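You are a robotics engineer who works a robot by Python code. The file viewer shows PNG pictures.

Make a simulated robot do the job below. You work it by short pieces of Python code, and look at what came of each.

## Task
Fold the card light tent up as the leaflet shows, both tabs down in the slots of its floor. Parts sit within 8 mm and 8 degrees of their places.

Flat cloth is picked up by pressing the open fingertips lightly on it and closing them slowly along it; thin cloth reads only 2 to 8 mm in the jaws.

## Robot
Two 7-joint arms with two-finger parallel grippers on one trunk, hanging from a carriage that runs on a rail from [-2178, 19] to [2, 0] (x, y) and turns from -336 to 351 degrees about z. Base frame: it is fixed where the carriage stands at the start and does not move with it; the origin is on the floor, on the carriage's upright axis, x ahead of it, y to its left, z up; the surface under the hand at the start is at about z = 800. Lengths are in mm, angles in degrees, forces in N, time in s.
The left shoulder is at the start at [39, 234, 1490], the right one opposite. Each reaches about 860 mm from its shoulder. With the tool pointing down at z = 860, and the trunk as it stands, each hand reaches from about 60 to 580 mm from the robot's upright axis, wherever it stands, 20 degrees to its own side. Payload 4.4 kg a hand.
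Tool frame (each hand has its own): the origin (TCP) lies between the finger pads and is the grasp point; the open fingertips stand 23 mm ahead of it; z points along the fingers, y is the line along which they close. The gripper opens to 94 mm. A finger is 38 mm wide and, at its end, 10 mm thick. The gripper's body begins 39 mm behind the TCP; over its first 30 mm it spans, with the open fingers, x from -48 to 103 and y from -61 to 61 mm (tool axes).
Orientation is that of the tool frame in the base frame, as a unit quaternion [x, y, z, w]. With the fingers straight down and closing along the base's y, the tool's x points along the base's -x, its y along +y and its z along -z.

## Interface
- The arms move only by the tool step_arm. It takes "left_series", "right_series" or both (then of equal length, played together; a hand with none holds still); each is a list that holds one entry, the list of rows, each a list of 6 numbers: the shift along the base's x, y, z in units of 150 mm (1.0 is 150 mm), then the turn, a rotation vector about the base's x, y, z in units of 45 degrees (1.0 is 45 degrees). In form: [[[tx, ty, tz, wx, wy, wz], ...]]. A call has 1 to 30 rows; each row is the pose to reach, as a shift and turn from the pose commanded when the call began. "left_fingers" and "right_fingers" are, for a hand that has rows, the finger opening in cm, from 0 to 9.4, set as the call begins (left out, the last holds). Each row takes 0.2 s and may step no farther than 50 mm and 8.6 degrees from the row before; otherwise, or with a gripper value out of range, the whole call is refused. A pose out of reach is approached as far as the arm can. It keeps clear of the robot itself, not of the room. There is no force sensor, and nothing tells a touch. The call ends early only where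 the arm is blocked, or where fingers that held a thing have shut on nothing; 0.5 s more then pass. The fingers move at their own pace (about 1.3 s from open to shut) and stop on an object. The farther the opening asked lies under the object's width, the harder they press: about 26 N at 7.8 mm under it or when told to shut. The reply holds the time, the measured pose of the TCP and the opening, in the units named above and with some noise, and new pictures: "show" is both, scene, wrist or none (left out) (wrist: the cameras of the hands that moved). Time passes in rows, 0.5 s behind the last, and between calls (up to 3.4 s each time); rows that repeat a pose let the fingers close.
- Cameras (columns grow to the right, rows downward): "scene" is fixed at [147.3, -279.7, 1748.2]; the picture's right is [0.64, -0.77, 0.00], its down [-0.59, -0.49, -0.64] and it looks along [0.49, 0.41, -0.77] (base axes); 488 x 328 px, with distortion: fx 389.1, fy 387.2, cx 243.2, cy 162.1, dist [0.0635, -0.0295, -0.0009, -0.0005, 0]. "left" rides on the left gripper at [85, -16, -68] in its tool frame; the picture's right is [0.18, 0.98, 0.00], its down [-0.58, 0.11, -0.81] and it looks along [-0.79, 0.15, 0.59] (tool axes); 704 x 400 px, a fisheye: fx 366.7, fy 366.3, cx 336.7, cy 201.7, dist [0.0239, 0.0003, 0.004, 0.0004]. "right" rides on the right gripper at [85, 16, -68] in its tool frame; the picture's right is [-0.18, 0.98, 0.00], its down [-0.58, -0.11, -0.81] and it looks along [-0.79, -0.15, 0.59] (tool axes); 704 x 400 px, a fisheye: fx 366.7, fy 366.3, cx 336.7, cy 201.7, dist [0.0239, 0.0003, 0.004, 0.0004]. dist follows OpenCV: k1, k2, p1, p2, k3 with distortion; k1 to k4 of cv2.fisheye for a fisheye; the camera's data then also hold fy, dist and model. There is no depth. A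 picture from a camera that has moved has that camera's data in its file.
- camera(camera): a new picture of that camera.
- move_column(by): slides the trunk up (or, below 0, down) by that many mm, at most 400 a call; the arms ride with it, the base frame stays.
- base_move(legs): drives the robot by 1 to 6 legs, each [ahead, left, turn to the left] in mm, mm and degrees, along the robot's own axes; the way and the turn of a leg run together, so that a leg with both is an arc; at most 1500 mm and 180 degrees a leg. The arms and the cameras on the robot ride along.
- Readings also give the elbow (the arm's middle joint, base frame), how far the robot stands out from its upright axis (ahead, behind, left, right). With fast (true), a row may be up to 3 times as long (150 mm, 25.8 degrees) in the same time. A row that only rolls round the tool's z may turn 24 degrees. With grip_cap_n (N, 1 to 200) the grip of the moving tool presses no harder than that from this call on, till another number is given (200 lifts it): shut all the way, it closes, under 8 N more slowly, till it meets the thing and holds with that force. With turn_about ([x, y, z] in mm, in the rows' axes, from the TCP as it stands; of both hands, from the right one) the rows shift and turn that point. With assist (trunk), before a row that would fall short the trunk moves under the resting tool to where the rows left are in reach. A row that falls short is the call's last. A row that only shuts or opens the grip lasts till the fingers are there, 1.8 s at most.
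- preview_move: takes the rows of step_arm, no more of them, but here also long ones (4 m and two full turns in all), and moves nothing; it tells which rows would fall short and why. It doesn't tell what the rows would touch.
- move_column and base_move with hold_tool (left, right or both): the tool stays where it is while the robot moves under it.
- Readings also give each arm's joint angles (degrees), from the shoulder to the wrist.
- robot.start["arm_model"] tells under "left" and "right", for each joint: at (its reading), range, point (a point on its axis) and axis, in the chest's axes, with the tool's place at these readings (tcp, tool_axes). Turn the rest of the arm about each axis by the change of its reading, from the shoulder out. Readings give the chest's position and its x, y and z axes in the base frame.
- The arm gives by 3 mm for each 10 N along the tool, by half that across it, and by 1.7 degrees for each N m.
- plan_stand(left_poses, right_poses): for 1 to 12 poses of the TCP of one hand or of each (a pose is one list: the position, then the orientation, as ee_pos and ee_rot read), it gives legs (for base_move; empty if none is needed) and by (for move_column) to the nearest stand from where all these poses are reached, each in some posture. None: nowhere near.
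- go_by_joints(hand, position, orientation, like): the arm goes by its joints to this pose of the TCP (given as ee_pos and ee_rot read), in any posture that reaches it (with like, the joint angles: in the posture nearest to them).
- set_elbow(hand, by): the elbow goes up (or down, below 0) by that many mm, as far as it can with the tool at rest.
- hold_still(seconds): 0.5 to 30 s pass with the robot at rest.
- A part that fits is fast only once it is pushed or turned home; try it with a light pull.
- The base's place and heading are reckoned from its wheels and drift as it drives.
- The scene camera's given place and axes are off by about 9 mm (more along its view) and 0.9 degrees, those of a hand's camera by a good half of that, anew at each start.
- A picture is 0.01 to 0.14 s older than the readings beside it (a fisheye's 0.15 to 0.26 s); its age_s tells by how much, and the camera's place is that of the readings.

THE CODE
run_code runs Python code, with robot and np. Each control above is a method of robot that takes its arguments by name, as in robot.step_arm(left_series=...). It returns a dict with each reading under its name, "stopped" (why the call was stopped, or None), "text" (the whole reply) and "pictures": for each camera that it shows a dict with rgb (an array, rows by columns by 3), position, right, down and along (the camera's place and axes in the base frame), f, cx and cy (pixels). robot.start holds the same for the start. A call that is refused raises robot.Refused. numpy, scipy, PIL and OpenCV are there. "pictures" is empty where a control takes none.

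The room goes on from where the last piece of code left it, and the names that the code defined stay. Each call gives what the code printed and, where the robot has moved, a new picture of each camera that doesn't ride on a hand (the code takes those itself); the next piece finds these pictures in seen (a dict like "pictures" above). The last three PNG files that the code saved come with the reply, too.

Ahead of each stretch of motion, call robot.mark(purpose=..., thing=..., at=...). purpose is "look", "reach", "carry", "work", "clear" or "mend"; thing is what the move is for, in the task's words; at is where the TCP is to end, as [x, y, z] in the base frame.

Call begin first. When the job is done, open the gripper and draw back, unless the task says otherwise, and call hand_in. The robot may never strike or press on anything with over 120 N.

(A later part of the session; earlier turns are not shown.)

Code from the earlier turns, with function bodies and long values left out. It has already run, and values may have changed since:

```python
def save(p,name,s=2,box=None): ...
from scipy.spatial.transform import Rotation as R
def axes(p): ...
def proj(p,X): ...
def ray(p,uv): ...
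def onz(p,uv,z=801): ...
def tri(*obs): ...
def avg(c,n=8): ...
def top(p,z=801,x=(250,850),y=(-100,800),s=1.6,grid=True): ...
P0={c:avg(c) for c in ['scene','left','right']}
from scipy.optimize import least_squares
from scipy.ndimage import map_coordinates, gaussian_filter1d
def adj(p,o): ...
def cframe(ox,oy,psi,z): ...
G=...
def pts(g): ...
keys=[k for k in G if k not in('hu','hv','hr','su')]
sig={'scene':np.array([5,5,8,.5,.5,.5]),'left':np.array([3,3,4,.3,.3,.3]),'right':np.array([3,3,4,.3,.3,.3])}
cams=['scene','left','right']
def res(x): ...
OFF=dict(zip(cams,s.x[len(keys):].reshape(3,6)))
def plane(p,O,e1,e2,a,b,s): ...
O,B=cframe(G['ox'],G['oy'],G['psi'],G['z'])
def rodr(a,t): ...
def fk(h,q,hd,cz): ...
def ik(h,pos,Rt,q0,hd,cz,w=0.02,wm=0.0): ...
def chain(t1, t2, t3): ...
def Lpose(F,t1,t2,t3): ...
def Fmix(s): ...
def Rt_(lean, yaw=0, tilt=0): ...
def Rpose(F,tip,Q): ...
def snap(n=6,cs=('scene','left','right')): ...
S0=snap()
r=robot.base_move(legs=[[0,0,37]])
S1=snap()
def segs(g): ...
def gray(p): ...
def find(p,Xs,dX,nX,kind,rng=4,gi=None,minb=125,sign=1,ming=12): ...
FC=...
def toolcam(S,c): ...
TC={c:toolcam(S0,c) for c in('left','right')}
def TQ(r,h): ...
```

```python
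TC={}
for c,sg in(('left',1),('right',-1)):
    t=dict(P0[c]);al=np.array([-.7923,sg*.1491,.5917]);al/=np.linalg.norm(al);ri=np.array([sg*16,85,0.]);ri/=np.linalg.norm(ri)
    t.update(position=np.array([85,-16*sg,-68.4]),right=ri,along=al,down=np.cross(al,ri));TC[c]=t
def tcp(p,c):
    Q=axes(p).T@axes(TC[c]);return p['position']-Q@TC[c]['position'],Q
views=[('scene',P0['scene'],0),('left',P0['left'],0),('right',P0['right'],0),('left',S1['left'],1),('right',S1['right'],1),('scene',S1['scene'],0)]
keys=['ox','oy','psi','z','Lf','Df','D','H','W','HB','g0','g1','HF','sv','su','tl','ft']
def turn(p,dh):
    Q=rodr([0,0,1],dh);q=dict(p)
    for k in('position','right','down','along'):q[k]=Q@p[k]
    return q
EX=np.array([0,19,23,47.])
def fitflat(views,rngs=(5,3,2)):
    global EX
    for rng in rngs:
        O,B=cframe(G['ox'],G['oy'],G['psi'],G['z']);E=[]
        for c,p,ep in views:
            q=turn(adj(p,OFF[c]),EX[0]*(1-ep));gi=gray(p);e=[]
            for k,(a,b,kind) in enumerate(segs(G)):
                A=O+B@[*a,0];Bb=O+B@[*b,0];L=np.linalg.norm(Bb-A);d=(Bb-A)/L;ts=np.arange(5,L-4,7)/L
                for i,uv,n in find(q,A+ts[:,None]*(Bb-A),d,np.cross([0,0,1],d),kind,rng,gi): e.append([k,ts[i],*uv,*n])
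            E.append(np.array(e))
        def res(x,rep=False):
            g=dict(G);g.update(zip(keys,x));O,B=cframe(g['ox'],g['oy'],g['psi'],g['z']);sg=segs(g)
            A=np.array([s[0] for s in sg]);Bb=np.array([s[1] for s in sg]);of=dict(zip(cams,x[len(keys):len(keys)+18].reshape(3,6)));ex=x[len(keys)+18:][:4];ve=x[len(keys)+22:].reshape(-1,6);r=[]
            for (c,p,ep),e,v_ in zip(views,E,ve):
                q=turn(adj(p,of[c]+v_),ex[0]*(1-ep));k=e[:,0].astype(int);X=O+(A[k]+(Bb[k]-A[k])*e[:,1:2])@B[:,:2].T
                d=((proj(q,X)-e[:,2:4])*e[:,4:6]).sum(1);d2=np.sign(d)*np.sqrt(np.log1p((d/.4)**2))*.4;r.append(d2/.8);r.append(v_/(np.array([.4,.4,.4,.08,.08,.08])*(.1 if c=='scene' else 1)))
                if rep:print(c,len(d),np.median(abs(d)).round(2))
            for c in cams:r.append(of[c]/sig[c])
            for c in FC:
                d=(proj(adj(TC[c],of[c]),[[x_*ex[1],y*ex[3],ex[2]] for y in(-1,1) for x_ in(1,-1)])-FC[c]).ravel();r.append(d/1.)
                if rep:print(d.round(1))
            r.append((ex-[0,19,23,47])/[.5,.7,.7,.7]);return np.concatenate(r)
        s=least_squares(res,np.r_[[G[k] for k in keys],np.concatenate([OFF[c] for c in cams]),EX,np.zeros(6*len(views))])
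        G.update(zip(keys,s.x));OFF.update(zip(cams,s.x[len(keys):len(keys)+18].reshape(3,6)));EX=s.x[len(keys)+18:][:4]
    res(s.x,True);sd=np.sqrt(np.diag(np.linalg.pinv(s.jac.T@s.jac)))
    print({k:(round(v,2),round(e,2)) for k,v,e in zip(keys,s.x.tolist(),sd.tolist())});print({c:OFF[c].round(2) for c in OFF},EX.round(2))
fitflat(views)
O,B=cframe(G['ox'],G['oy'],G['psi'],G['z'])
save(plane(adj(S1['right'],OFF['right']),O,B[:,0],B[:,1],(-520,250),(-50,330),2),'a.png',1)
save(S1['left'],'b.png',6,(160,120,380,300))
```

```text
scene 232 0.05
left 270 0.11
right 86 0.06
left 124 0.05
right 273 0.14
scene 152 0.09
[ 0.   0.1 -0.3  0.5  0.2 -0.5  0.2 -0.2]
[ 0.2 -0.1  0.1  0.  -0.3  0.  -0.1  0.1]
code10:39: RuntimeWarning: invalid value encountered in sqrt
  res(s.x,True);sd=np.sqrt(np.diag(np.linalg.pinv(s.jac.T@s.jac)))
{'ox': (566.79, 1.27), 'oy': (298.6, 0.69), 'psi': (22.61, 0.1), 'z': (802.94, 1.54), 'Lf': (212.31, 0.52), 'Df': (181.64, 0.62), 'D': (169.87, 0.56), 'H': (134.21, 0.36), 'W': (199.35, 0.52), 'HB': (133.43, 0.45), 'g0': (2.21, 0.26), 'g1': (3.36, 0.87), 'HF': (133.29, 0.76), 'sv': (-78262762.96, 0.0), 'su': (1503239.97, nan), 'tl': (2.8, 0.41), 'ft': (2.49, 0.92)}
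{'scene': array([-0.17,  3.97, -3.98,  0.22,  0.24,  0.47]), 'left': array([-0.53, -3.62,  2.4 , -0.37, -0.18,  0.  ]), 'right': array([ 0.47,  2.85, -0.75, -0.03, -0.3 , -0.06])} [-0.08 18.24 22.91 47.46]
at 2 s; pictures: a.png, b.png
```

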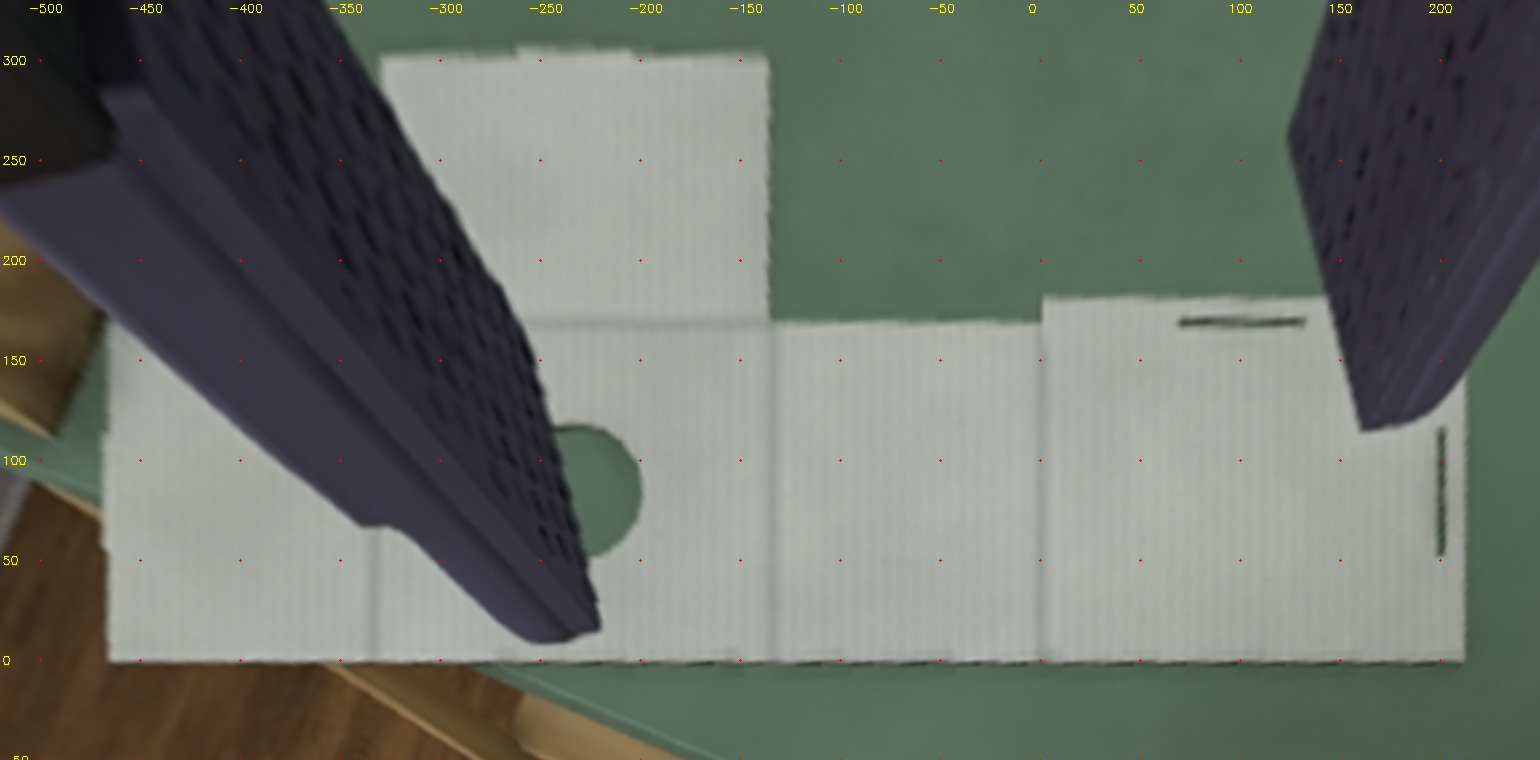

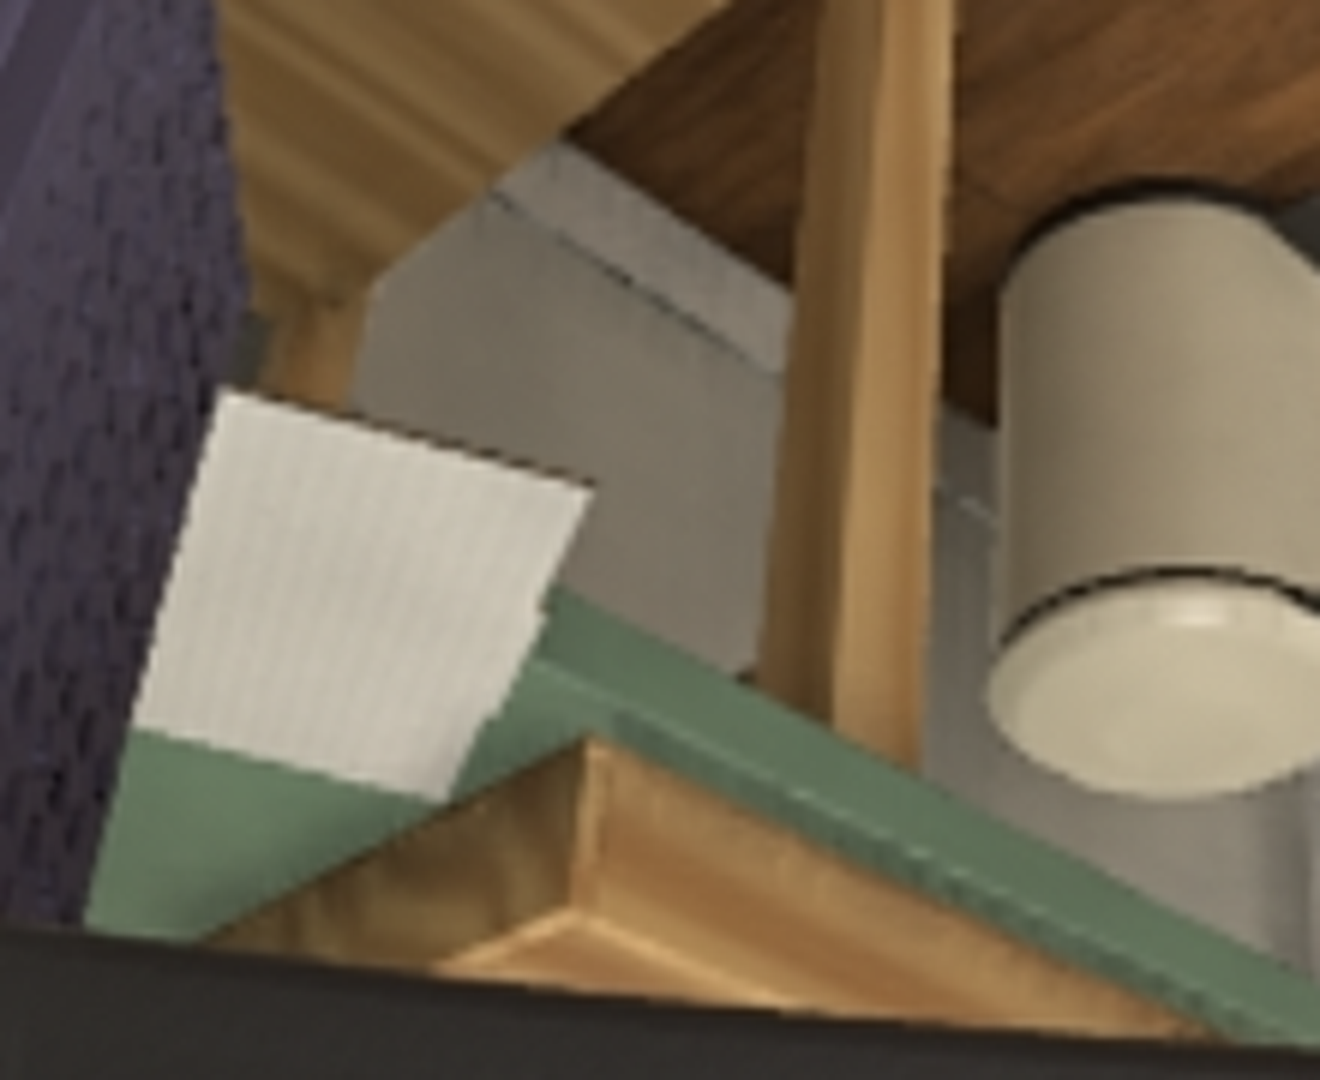

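```python
G.update(sv=169.7,su=200.2);keys=[k for k in keys if k not in('sv','su')]
from scipy.spatial.transform import Slerp
from scipy.interpolate import PchipInterpolator
def now(h): return tcp(robot.camera(camera=h)['pictures'][h],h)
CMD={h:now(h) for h in('left','right')}
def ease(n,r=.25):
    t=(np.arange(n)+.5)/n;v=np.minimum(1,np.minimum(t,1-t)/r+.15);s=np.cumsum(v);return s/s[-1]
def line(A,Bp,n,r=.25):
    rv=R.from_matrix(Bp[1]@A[1].T).as_rotvec()
    return [(A[0]+(Bp[0]-A[0])*s,R.from_rotvec(rv*s).as_matrix()@A[1]) for s in ease(n,r)]
def rows(h,path):
    p0,Q0=CMD[h]
    return [[[*((p-p0)/150).tolist(),*(np.degrees(R.from_matrix(Q@Q0.T).as_rotvec())/45).tolist()] for p,Q in path]]
def steps(h,path):
    pp=[CMD[h]]+list(path)
    return round(max(np.linalg.norm(a[0]-b[0]) for a,b in zip(pp,pp[1:])),1),round(max(np.degrees(R.from_matrix(a[1]@b[1].T).magnitude()) for a,b in zip(pp,pp[1:])),1)
def go(left=None,right=None,preview=False,**kw):
    d={h:p for h,p in(('left',left),('right',right)) if p is not None}
    a={h+'_series':rows(h,p) for h,p in d.items()};print({h:(len(p),steps(h,p)) for h,p in d.items()})
    if preview: print(robot.preview_move(**a)['text']);return
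    r=robot.step_arm(**a,**kw)
    for h,p in d.items():
        CMD[h]=p[-1];T,Q=now(h)
        print(h,T.round(1),'err',(T-p[-1][0]).round(1),np.degrees(R.from_matrix(Q@p[-1][1].T).as_rotvec()).round(2),'gap',r[h+'_finger_gap'],r[h+'_joint angles'],r[h+'_elbow'])
    print('stopped',r['stopped'],'clock',r['clock'],r['chest position'])
    if r['stopped']:print(r['text'])
    return r
H_,W_=134.5,199.7
F0=cframe(G['ox'],G['oy'],G['psi'],801.6);F1=cframe(550,348,5,801.6)
Lg=Lpose(F0,0,0,0);up=np.array([0,0,268.])
Lpre=(Lg[0]-70*Lg[1][:,2]+up+[0,0,8],Lg[1])
p,Q=Rpose(F1,(130,90,100),Rt_(40));Rpre=(p+up,Q)
print(Lg[0],Lpre[0],Rpre[0],np.degrees(R.from_matrix(Rpre[1]@CMD['right'][1].T).as_rotvec()))
pl=line(CMD['left'],Lpre,24,.2);pr=line(CMD['right'],Rpre,24,.2)
go(pl,pr,preview=True)
for h,pa in(('left',pl),('right',pr)):
    q=np.array(r[h+'_joint angles'])
    for i,x in enumerate(pa):
        q,e=ik(h,*x,q,37.2,1488)
        if i%4==3:print(h,q.round(),round(e,1),fk(h,q,37.2,1488)[2][3].round())
```

```text
[416.00427832 673.65705473 801.6       ] [ 357.03959435  635.9321817  1077.6       ] [ 652.27628991  211.61084909 1187.21902219] [ 19.0825143  -49.3705862  140.15620597]
{'left': (24, (np.float64(13.4), np.float64(5.7))), 'right': (24, (np.float64(11.6), np.float64(7.3)))}
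every row is in reach
left [  6.  19.   9.  98.  27. -99.   3.] 0.0 [-133.  350. 1140.]
left [  9.  11.  17.  95.  32. -88.   7.] 0.0 [ -93.  327. 1131.]
left [ 12.   3.  24.  90.  37. -74.   9.] 0.0 [ -49.  301. 1128.]
left [ 16.  -4.  30.  84.  45. -57.   7.] 0.0 [  -2.  278. 1134.]
left [ 21. -10.  35.  73.  62. -41.  -4.] 0.0 [  47.  267. 1151.]
left [ 27. -14.  41.  65.  79. -35. -20.] 0.0 [  80.  268. 1169.]
right [ 53.  20. -70.  89.  50. -93.  46.] 0.0 [ 471.  -62. 1281.]
right [ 57.  27. -75.  94.  48. -82.  20.] 0.0 [ 496.  -97. 1307.]
right [ 60.  34. -78.  95.  48. -68.  -8.] 0.0 [ 514. -137. 1331.]
right [ 63.  40. -81.  93.  57. -52. -43.] 0.0 [ 525. -171. 1355.]
right [ 65.  43. -80.  85.  79. -43. -93.] 0.0 [ 529. -188. 1368.]
right [  64.   43.  -76.   78.   93.  -47. -124.] 0.0 [ 528. -186. 1365.]
at 2 s; pictures: scene
```

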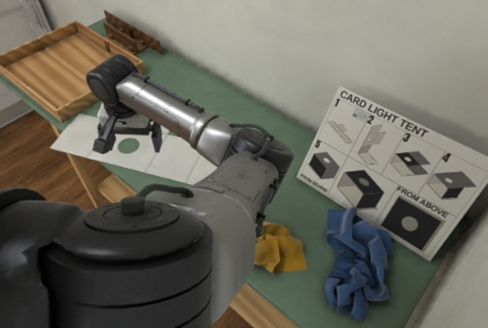

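```python
robot.mark(purpose='reach',thing='end wall of the card light tent',at=(Lpre[0]-up).tolist())
pl=line(CMD['left'],Lpre,22,.2);pr=line(CMD['right'],Rpre,22,.2)
r=go(pl,pr,left_fingers=4.0,right_fingers=0)
S2=snap()
save(S2['left'],'l.png');save(S2['right'],'r.png')
```

```text
{'left': (22, (np.float64(14.6), np.float64(6.2))), 'right': (22, (np.float64(12.6), np.float64(8.0)))}
left [ 356.4  637.  1076.8] err [-0.6  1.  -0.8] [ 0.16  0.23 -0.26] gap 40.2 [26.6, -12.7, 40.0, 62.9, 80.8, -34.5, -21.2] [76.0, 274.0, 1169.7]
right [ 654.   213.  1185.9] err [ 1.7  1.4 -1.3] [-0.09 -0.08 -0.01] gap 0.0 [64.8, 42.7, -77.5, 77.0, 94.7, -45.9, -124.4] [526.7, -182.8, 1368.0]
stopped None clock 7.1 [-0.8, 0.9, 1488.5]
at 7 s; pictures: scene, l.png, r.png
```

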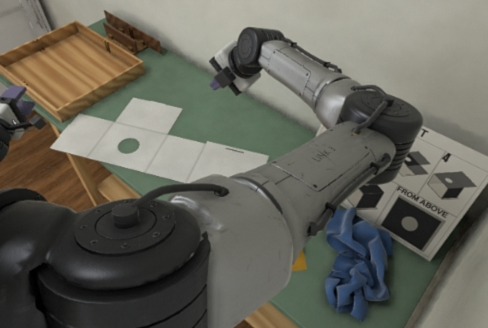

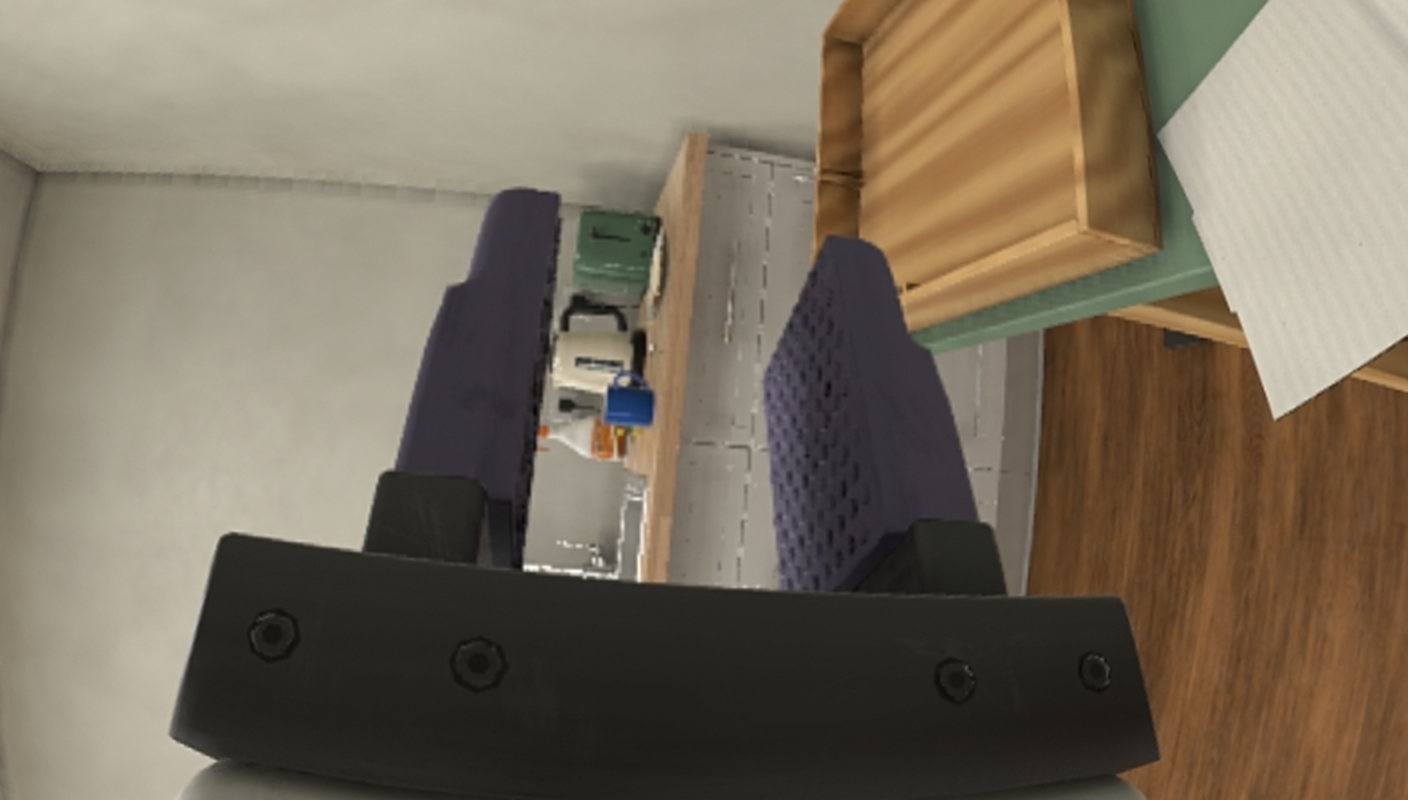

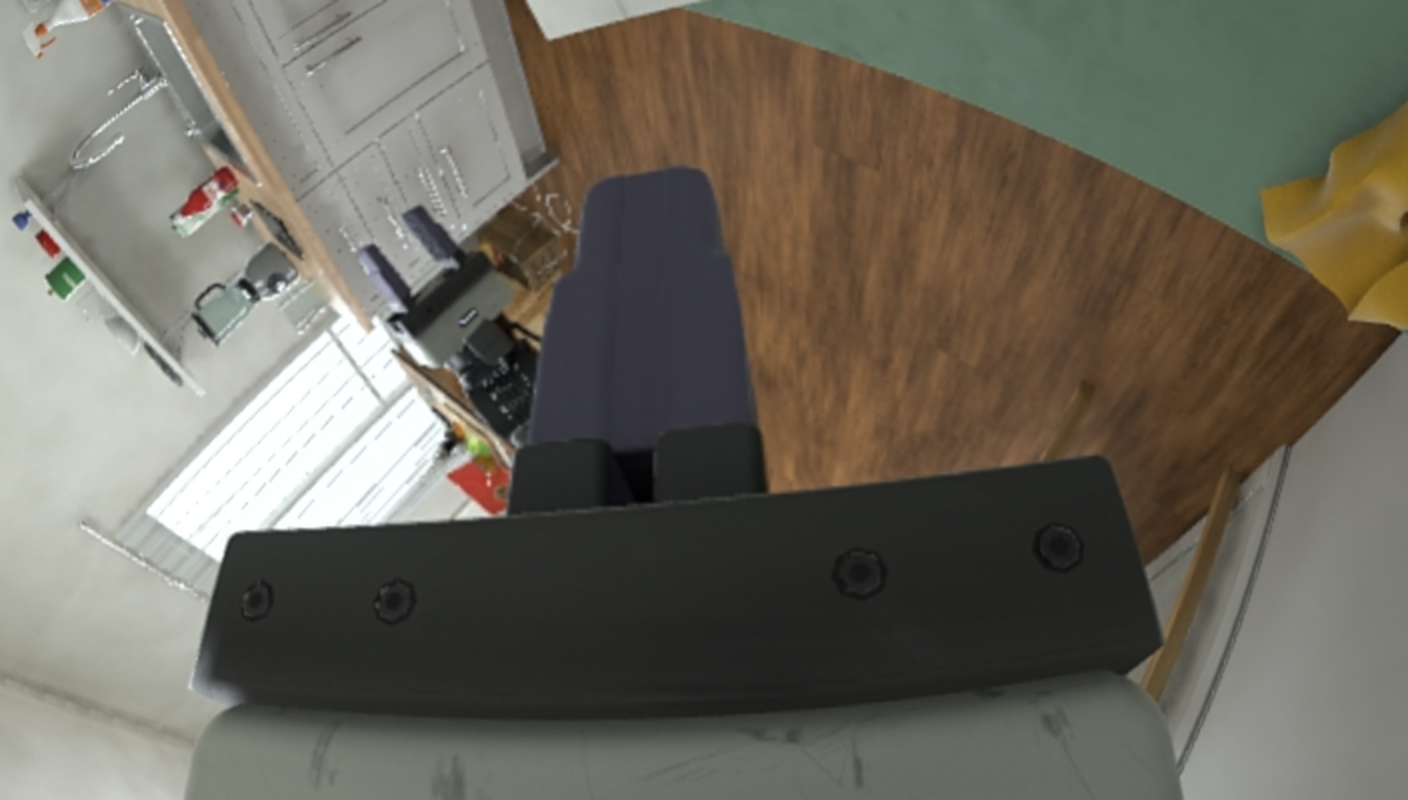

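```python
r=robot.move_column(by=-268);print(r['text'])
S3=snap()
for h in CMD:
    d=tcp(S3[h],h)[0]-tcp(S2[h],h)[0];print(d);CMD[h]=(CMD[h][0]+[0,0,d[2]],CMD[h][1])
save(S3['left'],'l.png');save(S3['right'],'r.png')
views+= [('left',S2['left'],1),('right',S2['right'],1),('right',S3['right'],1)]
fitflat(views,(4,2))
```

```text
clock: 10.9
left_ee_pos: [356.8, 638.0, 808.1]
left_ee_rot: [0.62, -0.342, 0.342, -0.618]
left_finger_gap: 40.2
left_joint angles: [26.6, -12.9, 40.2, 63.2, 80.4, -34.7, -20.6]
left_elbow: [75.5, 273.9, 902.1]
right_ee_pos: [653.3, 212.4, 920.0]
right_ee_rot: [0.939, 0.041, -0.015, -0.341]
right_finger_gap: 0.0
right_joint angles: [65.1, 42.8, -77.8, 77.0, 95.0, -45.8, -124.4]
right_elbow: [528.3, -182.7, 1106.4]
trunk travel left (down, up): [-359.0, 411.0]
robot x, y, heading: [2.5, 0.0, 37.3]
stands out: [716.0, 94.0, 362.0, 542.0]
chest position: [-1.4, -1.5, 1221.6]
chest axes: [[0.7965, 0.6047, 0.0001], [-0.6047, 0.7965, 0.0], [0.0, -0.0001, 1.0]]
[ 1.69064270e-01 -5.00443870e-02 -2.66588044e+02]
[  -0.73744766   -0.42377866 -265.84801744]
scene 234 0.05
left 277 0.1
right 92 0.06
left 124 0.07
right 287 0.13
scene 153 0.09
left 21 0.37
right 30 0.08
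right 159 0.14
[-0.1  0.  -0.6  0.4  0.1 -0.4  0.  -0.2]
[ 0.  -0.4 -0.1 -0.3 -0.5 -0.  -0.4 -0.1]
{'ox': (566.6, 0.36), 'oy': (299.68, 0.44), 'psi': (22.76, 0.07), 'z': (804.37, 0.55), 'Lf': (212.23, 0.33), 'Df': (181.75, 0.37), 'D': (170.03, 0.32), 'H': (134.05, 0.26), 'W': (199.22, 0.35), 'HB': (133.36, 0.37), 'g0': (2.22, 0.26), 'g1': (3.1, 0.86), 'HF': (133.46, 0.62), 'tl': (2.77, 0.4), 'ft': (2.48, 0.92)}
{'scene': array([-0.36,  4.  , -4.41,  0.15,  0.24,  0.55]), 'left': array([-0.66, -3.08,  1.8 , -0.32, -0.26,  0.03]), 'right': array([ 0.42,  3.46, -1.41,  0.04, -0.37, -0.04])} [-1.000e-02  1.826e+01  2.212e+01  4.752e+01]
at 11 s; pictures: scene, l.png, r.png
```

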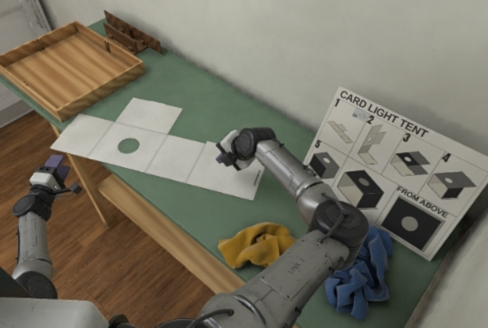

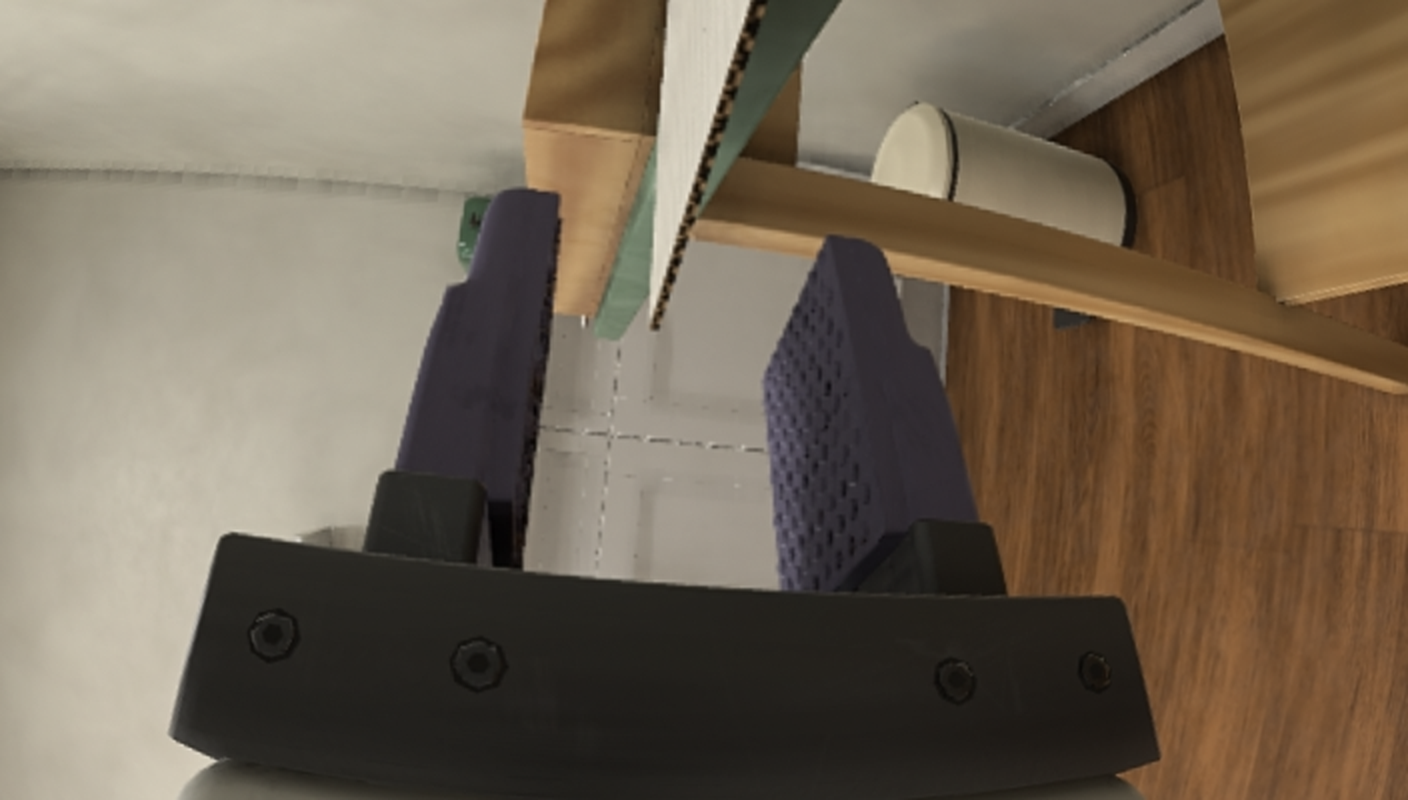

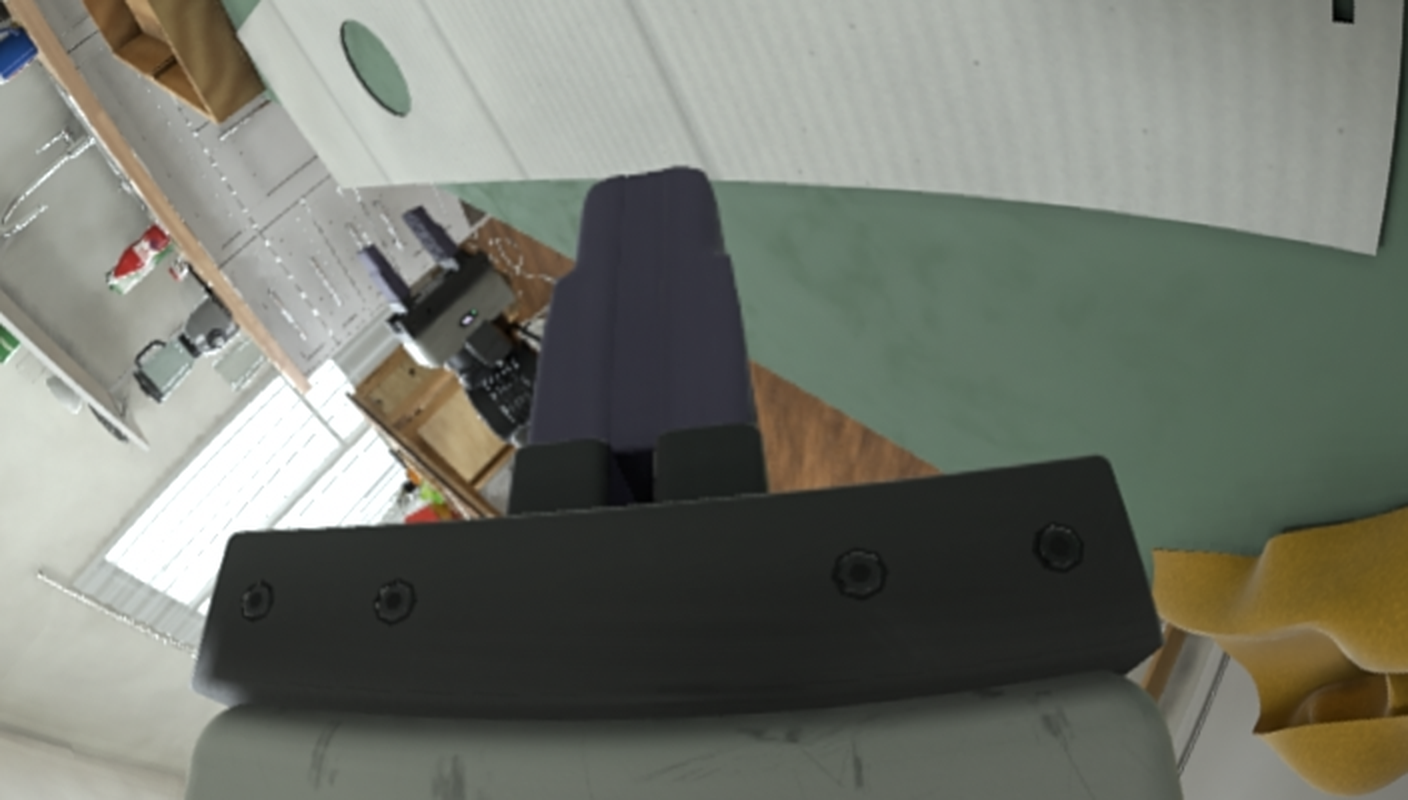

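```python
def hit(p,uv,P_,n):
    v=ray(p,uv);o=np.array(p['position']);return o+v*((P_-o)@n)/(v@n)
O,B=cframe(G['ox'],G['oy'],G['psi'],G['z'])
q=adj(S3['left'],OFF['left']);gi=gray(q)
for row in(5,30,60,90,120,150):
    pr_=gi[row,315:400];d=np.diff(pr_);j=np.argmin(d);o=.5*(d[j-1]-d[j+1])/(d[j-1]-2*d[j]+d[j+1]);X=hit(q,(315+j+.5+o,row),O,B[:,1]);print(row,round(315+j+.5+o,1),X.round(1),(B.T@(X-O)).round(1))
print(proj(q,O+B@[-466.6,0,0]),proj(q,O+B@[-466.6,0,-3]))
q2=adj(S2['right'],OFF['right'])
for uv in[(350,6.5),(450,37),(550,79),(630,121)]:print(onz(q2,uv,800).round(1))
save(S3['left'],'a.png',6,(280,0,440,180))
print(tcp(S3['left'],'left')[0],CMD['left'][0])
```

```text
5 373.4 [425.3 636.5 804.6] [-3.652e+02 -0.000e+00  2.000e-01]
30 365.4 [420.9 646.9 804.6] [-3.766e+02  0.000e+00  2.000e-01]
60 356.4 [415.  661.  804.5] [-3.918e+02  0.000e+00  1.000e-01]
90 347.0 [408.2 677.3 804.5] [-4.095e+02 -0.000e+00  1.000e-01]
120 337.6 [400.1 696.6 804.6] [-4.304e+02  0.000e+00  2.000e-01]
150 327.8 [390.2 720.2 805. ] [-456.     0.     0.6]
[325.69571051 160.82240879] [330.99709848 161.49578518]
[459.3 526.5 800. ]
[460. 347. 800.]
[458.4 196.1 800. ]
[457.1  77.6 800. ]
[356.59888884 636.90190496 810.25866793] [357.03959435 635.9321817  811.01195565]
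at 11 s; pictures: a.png
```

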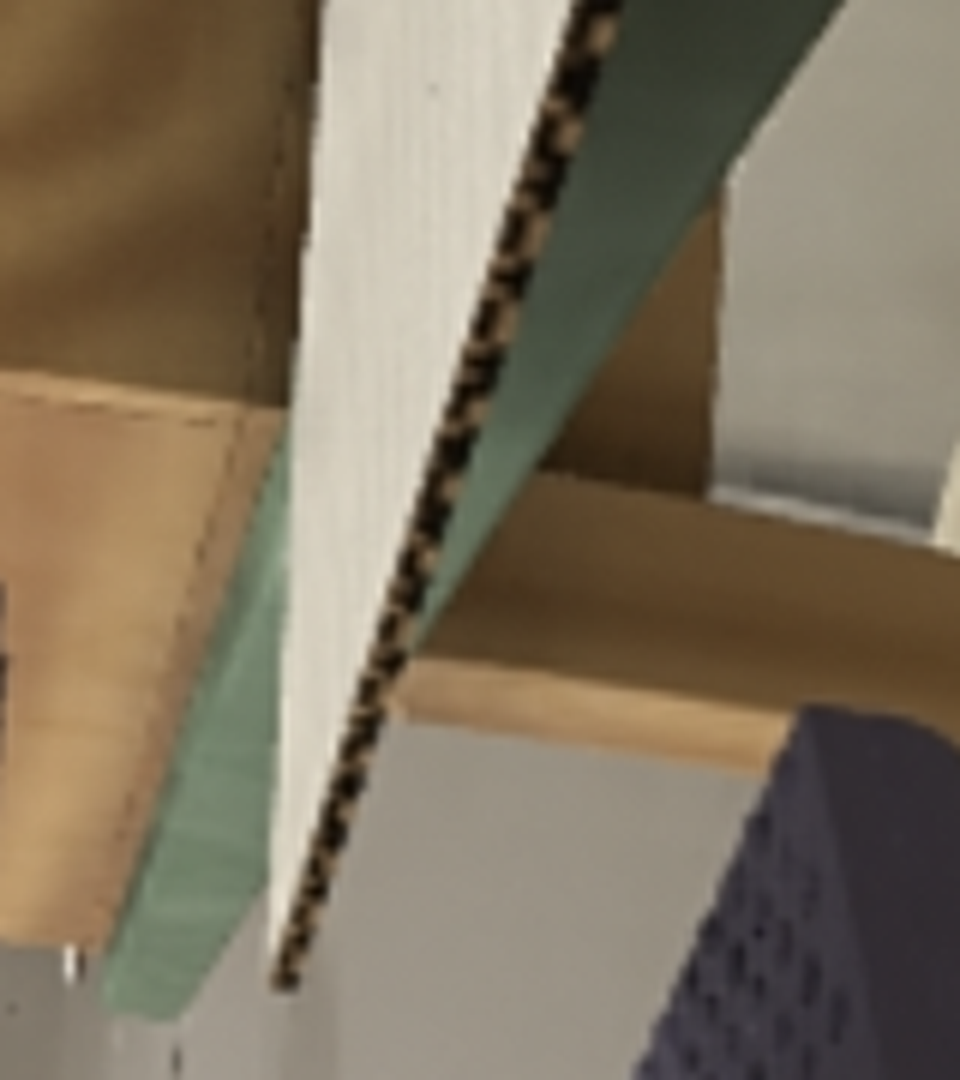

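```python
ZM=803.1;H_,W_=134.2,199.5
F0=cframe(G['ox'],G['oy'],G['psi'],ZM);F1=cframe(550,348,5,ZM)
pg=np.array([-70,9,0.])
def Fmix(s): return cframe(G['ox']+(550-G['ox'])*s,G['oy']+(348-G['oy'])*s,G['psi']+(5-G['psi'])*s,ZM)
way=[(0,0,0,0),(0,8,4,0),(.3,16,6,0),(.7,25,8,0),(1,33,10,0),(1,50,10,0),(1,70,10,0),(1,90,10,0),(1,105,10,0),(1,122,10,0),(1,100,40,0),(1,90,65,0),(1,88,90,0),(1,88,100,0),(1,88,86,30),(1,88,86,60),(1,90,86,90),(1,90,86,115),(1,90,90,90)]
go([Lpose(Fmix(w[0]),*w[1:]) for w in way],preview=True)
q=np.array(r['left_joint angles']);ww=np.array(way,float)
for i in range(len(way)):
    for s in(.25,.5,.75,1):
        w=ww[max(i-1,0)]*(1-s)+ww[i]*s;q,e=ik('left',*Lpose(Fmix(w[0]),*w[1:]),q,37.2,1221)
    print(way[i],q.round(),round(e,1),fk('left',q,37.2,1221)[2][3].round())
```

```text
{'left': (19, (np.float64(139.7), np.float64(32.0)))}
left hand would fall short: row 14, 16, 17, 18, 19 (row 14: the arm would meet the robot's body; short by 33.0 mm and 248.0 degrees; another posture of the arm reaches the last pose; with assist the robot looks for a place from which the rows are in reach)
(0, 0, 0, 0) [ 42.  -7.  49.  35.  91. -34. -45.] 0.0 [115. 351. 954.]
(0, 8, 4, 0) [ 37. -12.  40.  57.  75. -30. -30.] 0.0 [119. 308. 939.]
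(0.3, 16, 6, 0) [ 42. -10.  35.  56.  69. -32. -29.] 0.0 [131. 335. 961.]
(0.7, 25, 8, 0) [ 49.  -7.  30.  51.  67. -36. -33.] 0.0 [149. 367. 997.]
(1, 33, 10, 0) [ 53.  -7.  25.  50.  66. -39. -37.] 0.0 [ 162.  375. 1020.]
(1, 50, 10, 0) [ 48. -15.  17.  73.  48. -41. -30.] 0.0 [173. 318. 998.]
(1, 70, 10, 0) [ 42. -20.   1.  88.  31. -41. -27.] 0.0 [174. 266. 981.]
(1, 90, 10, 0) [ 37. -20. -20.  95.  11. -37. -20.] 0.0 [161. 243. 962.]
(1, 105, 10, 0) [ 35. -20. -35.  93.  -7. -34. -14.] 0.0 [153. 229. 953.]
(1, 122, 10, 0) [ 35. -20. -51.  86. -29. -33.  -3.] 0.0 [151. 220. 951.]
(1, 100, 40, 0) [ 38. -15. -54.  87. -25. -34.  -7.] 0.0 [151. 257. 954.]
(1, 90, 65, 0) [ 38. -13. -60.  83. -32. -31. -11.] 0.0 [142. 263. 947.]
(1, 88, 90, 0) [ 35. -13. -66.  71. -50. -25. -14.] 0.0 [130. 249. 934.]
(1, 88, 100, 0) [ 34. -14. -67.  64. -60. -23. -12.] 0.0 [127. 242. 931.]
(1, 88, 86, 30) [ 42. -11. -76.  70. -42. -33. -33.] 0.0 [146. 282. 956.]
(1, 88, 86, 60) [ 49.  -8. -87.  69. -36. -40. -53.] 0.0 [161. 310. 980.]
(1, 90, 86, 90) [ 55.  -7. -97.  68. -32. -47. -75.] 0.0 [ 175.  330. 1007.]
(1, 90, 86, 115) [  61.   -6. -105.   69.  -27.  -54.  -94.] 0.0 [ 186.  349. 1034.]
(1, 90, 90, 90) [ 55.  -8. -99.  65. -33. -47. -76.] 0.0 [ 175.  327. 1005.]
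at 11 s; pictures: scene
```

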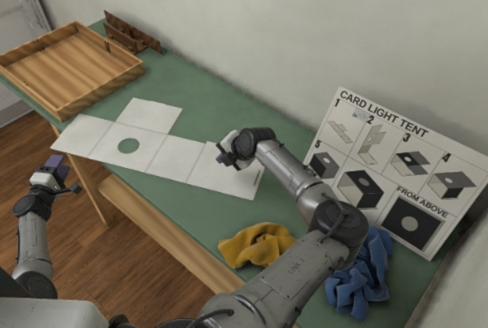

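```python
def rows(h,path):
    p0,Q0=CMD[h];out=[];prev=np.zeros(3)
    for p,Q in path:
        rv=np.degrees(R.from_matrix(Q@Q0.T).as_rotvec());n=np.linalg.norm(rv)
        if n>1:
            alt=rv*(n-360)/n
            if np.linalg.norm(alt-prev)<np.linalg.norm(rv-prev):rv=alt
        prev=rv;out.append([*((p-p0)/150).tolist(),*(rv/45).tolist()])
    return [out]
go([Lpose(Fmix(w[0]),*w[1:]) for w in way],preview=True)
```

```text
{'left': (19, (np.float64(139.7), np.float64(32.0)))}
every row is in reach
at 11 s; pictures: scene
```

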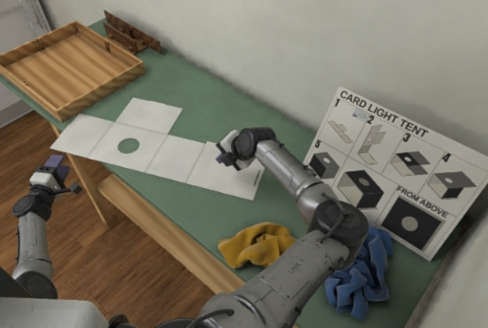

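```python
CMD={h:now(h) for h in CMD}
Lg=Lpose(F0,0,0,0)
robot.mark(purpose='reach',thing='end wall of the card light tent',at=Lg[0].tolist())
r=go(line(CMD['left'],Lg,6,.35))
S4a=snap(3)
T,Q=now('left')
if np.linalg.norm(T-Lg[0])<3 and not r['stopped']:
    r=go([Lg],left_fingers=0)
S4=snap()
save(S4a['left'],'a.png');save(S4['left'],'l.png');save(S4['right'],'r.png')
```

```text
{'left': (6, (np.float64(16.3), np.float64(0.1)))}
left [419.1 673.9 801.6] err [ 0.4 -1.6 -1.5] [-0.14  0.01  0.06] gap 40.2 [42.3, -6.3, 48.9, 32.5, 94.5, -34.0, -47.8] [111.3, 360.0, 957.8]
stopped None clock 12.6 [-1.5, -1.7, 1221.6]
{'left': (1, (np.float64(0.0), np.float64(0.0)))}
left [420.1 674.7 801.4] err [ 1.4 -0.7 -1.7] [ 0.02 -0.09  0.08] gap 2.6 [42.2, -6.3, 48.8, 32.8, 94.4, -34.0, -47.6] [112.1, 360.9, 958.6]
stopped None clock 13.5 [-1.4, -1.4, 1221.7]
at 14 s; pictures: scene, a.png, l.png, r.png
```

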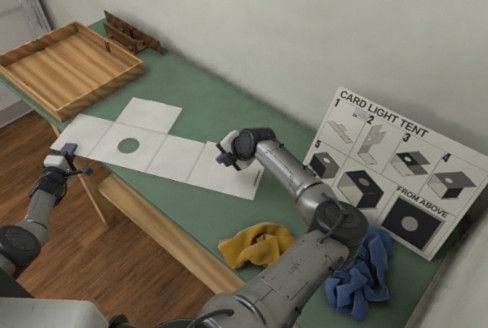

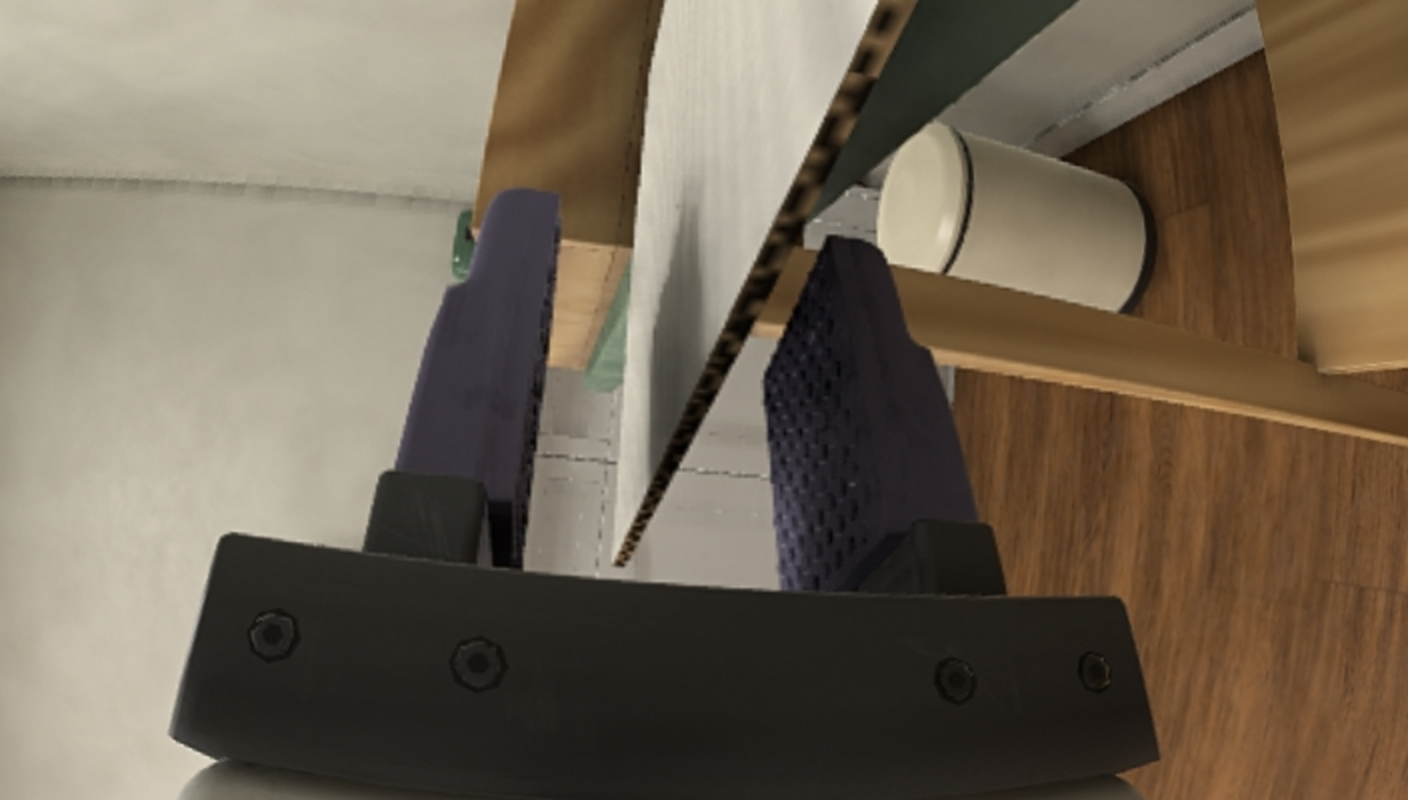

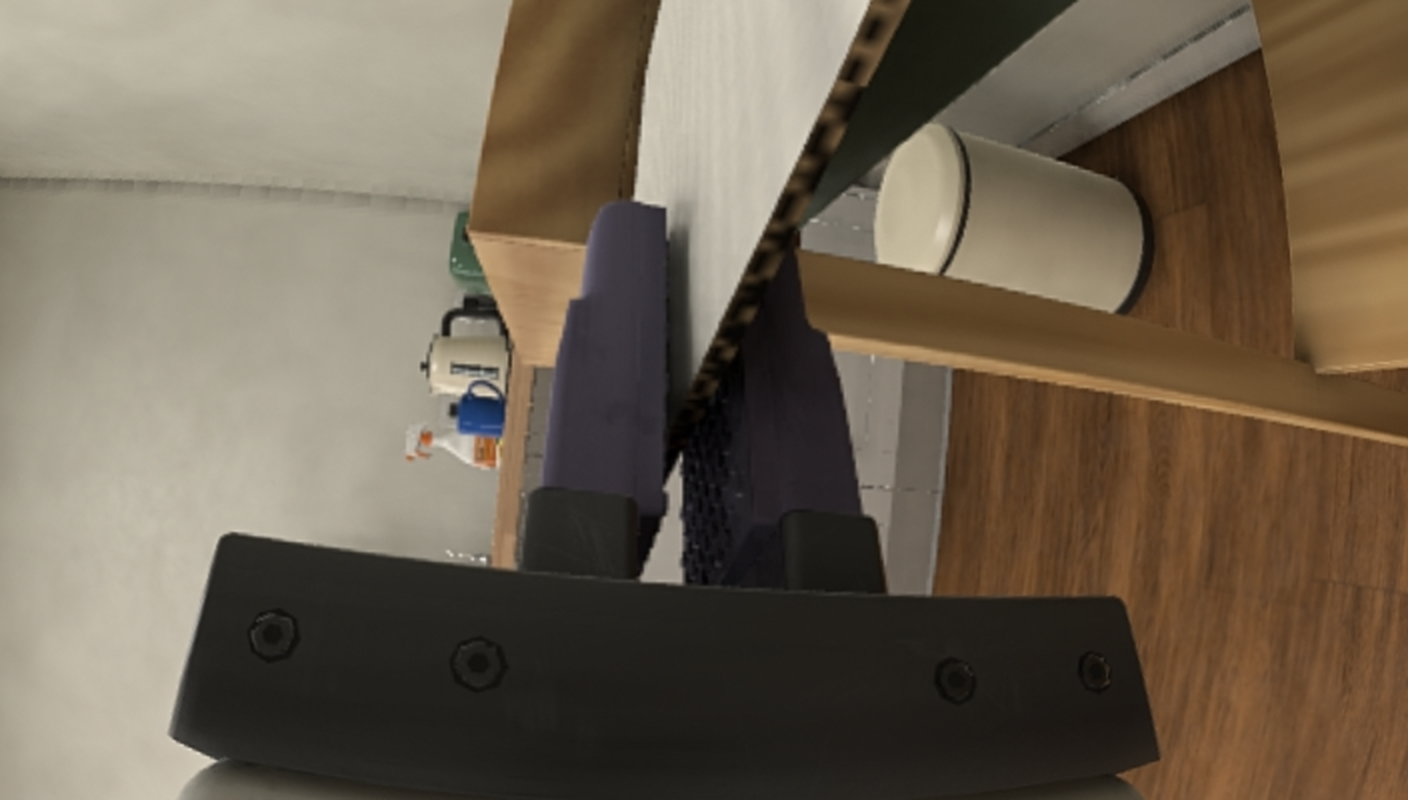

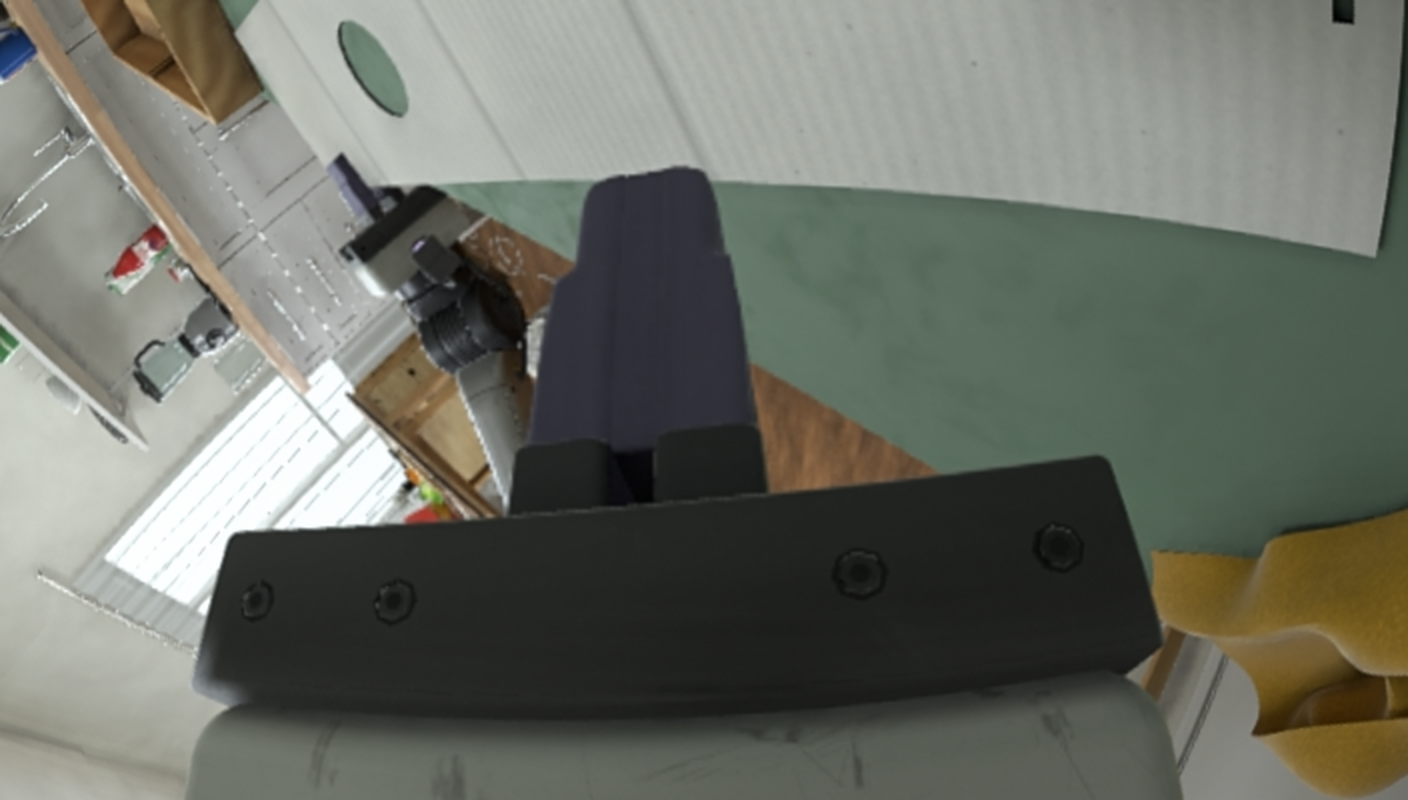

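```python
pg=np.array([-68.8,10,0.])
def spline(way,n,fn,r=.2):
    ww=np.array(way,float);f=PchipInterpolator(np.arange(len(ww)),ww);t=np.linspace(0,len(ww)-1,60*len(ww));ps=[fn(f(x)) for x in t]
    d=np.r_[0,np.cumsum([np.hypot(np.linalg.norm(a[0]-b[0])/45,np.degrees(R.from_matrix(a[1]@b[1].T).magnitude())/8)+1e-6 for a,b in zip(ps,ps[1:])])]
    W__=[f(x) for x in np.interp(ease(n,r)*d[-1],d,t)]
    return [fn(w) for w in W__],np.array(W__)
pl,w_=spline([(0,0,0,0),(0,8,4,0),(.3,16,6,0),(.7,25,8,0),(1,36,10,0)],16,lambda w:Lpose(Fmix(w[0]),*w[1:]),.25)
robot.mark(purpose='work',thing='card light tent',at=pl[-1][0].tolist())
r=go(pl)
S5=snap()
save(S5['scene'],'s.png',4,(0,0,330,260));save(S5['left'],'l.png');save(S5['right'],'r.png')
```

```text
{'left': (16, (np.float64(24.2), np.float64(3.9)))}
left [ 533.7  644.3 1072.5] err [-0.5  1.6 -2.5] [-0.19 -0.31  0.05] gap 2.4 [51.7, -6.8, 20.2, 53.3, 66.4, -36.9, -35.7] [155.3, 374.2, 1013.9]
stopped None clock 17.0 [-1.4, -1.5, 1221.6]
at 17 s; pictures: scene, s.png, l.png, r.png
```

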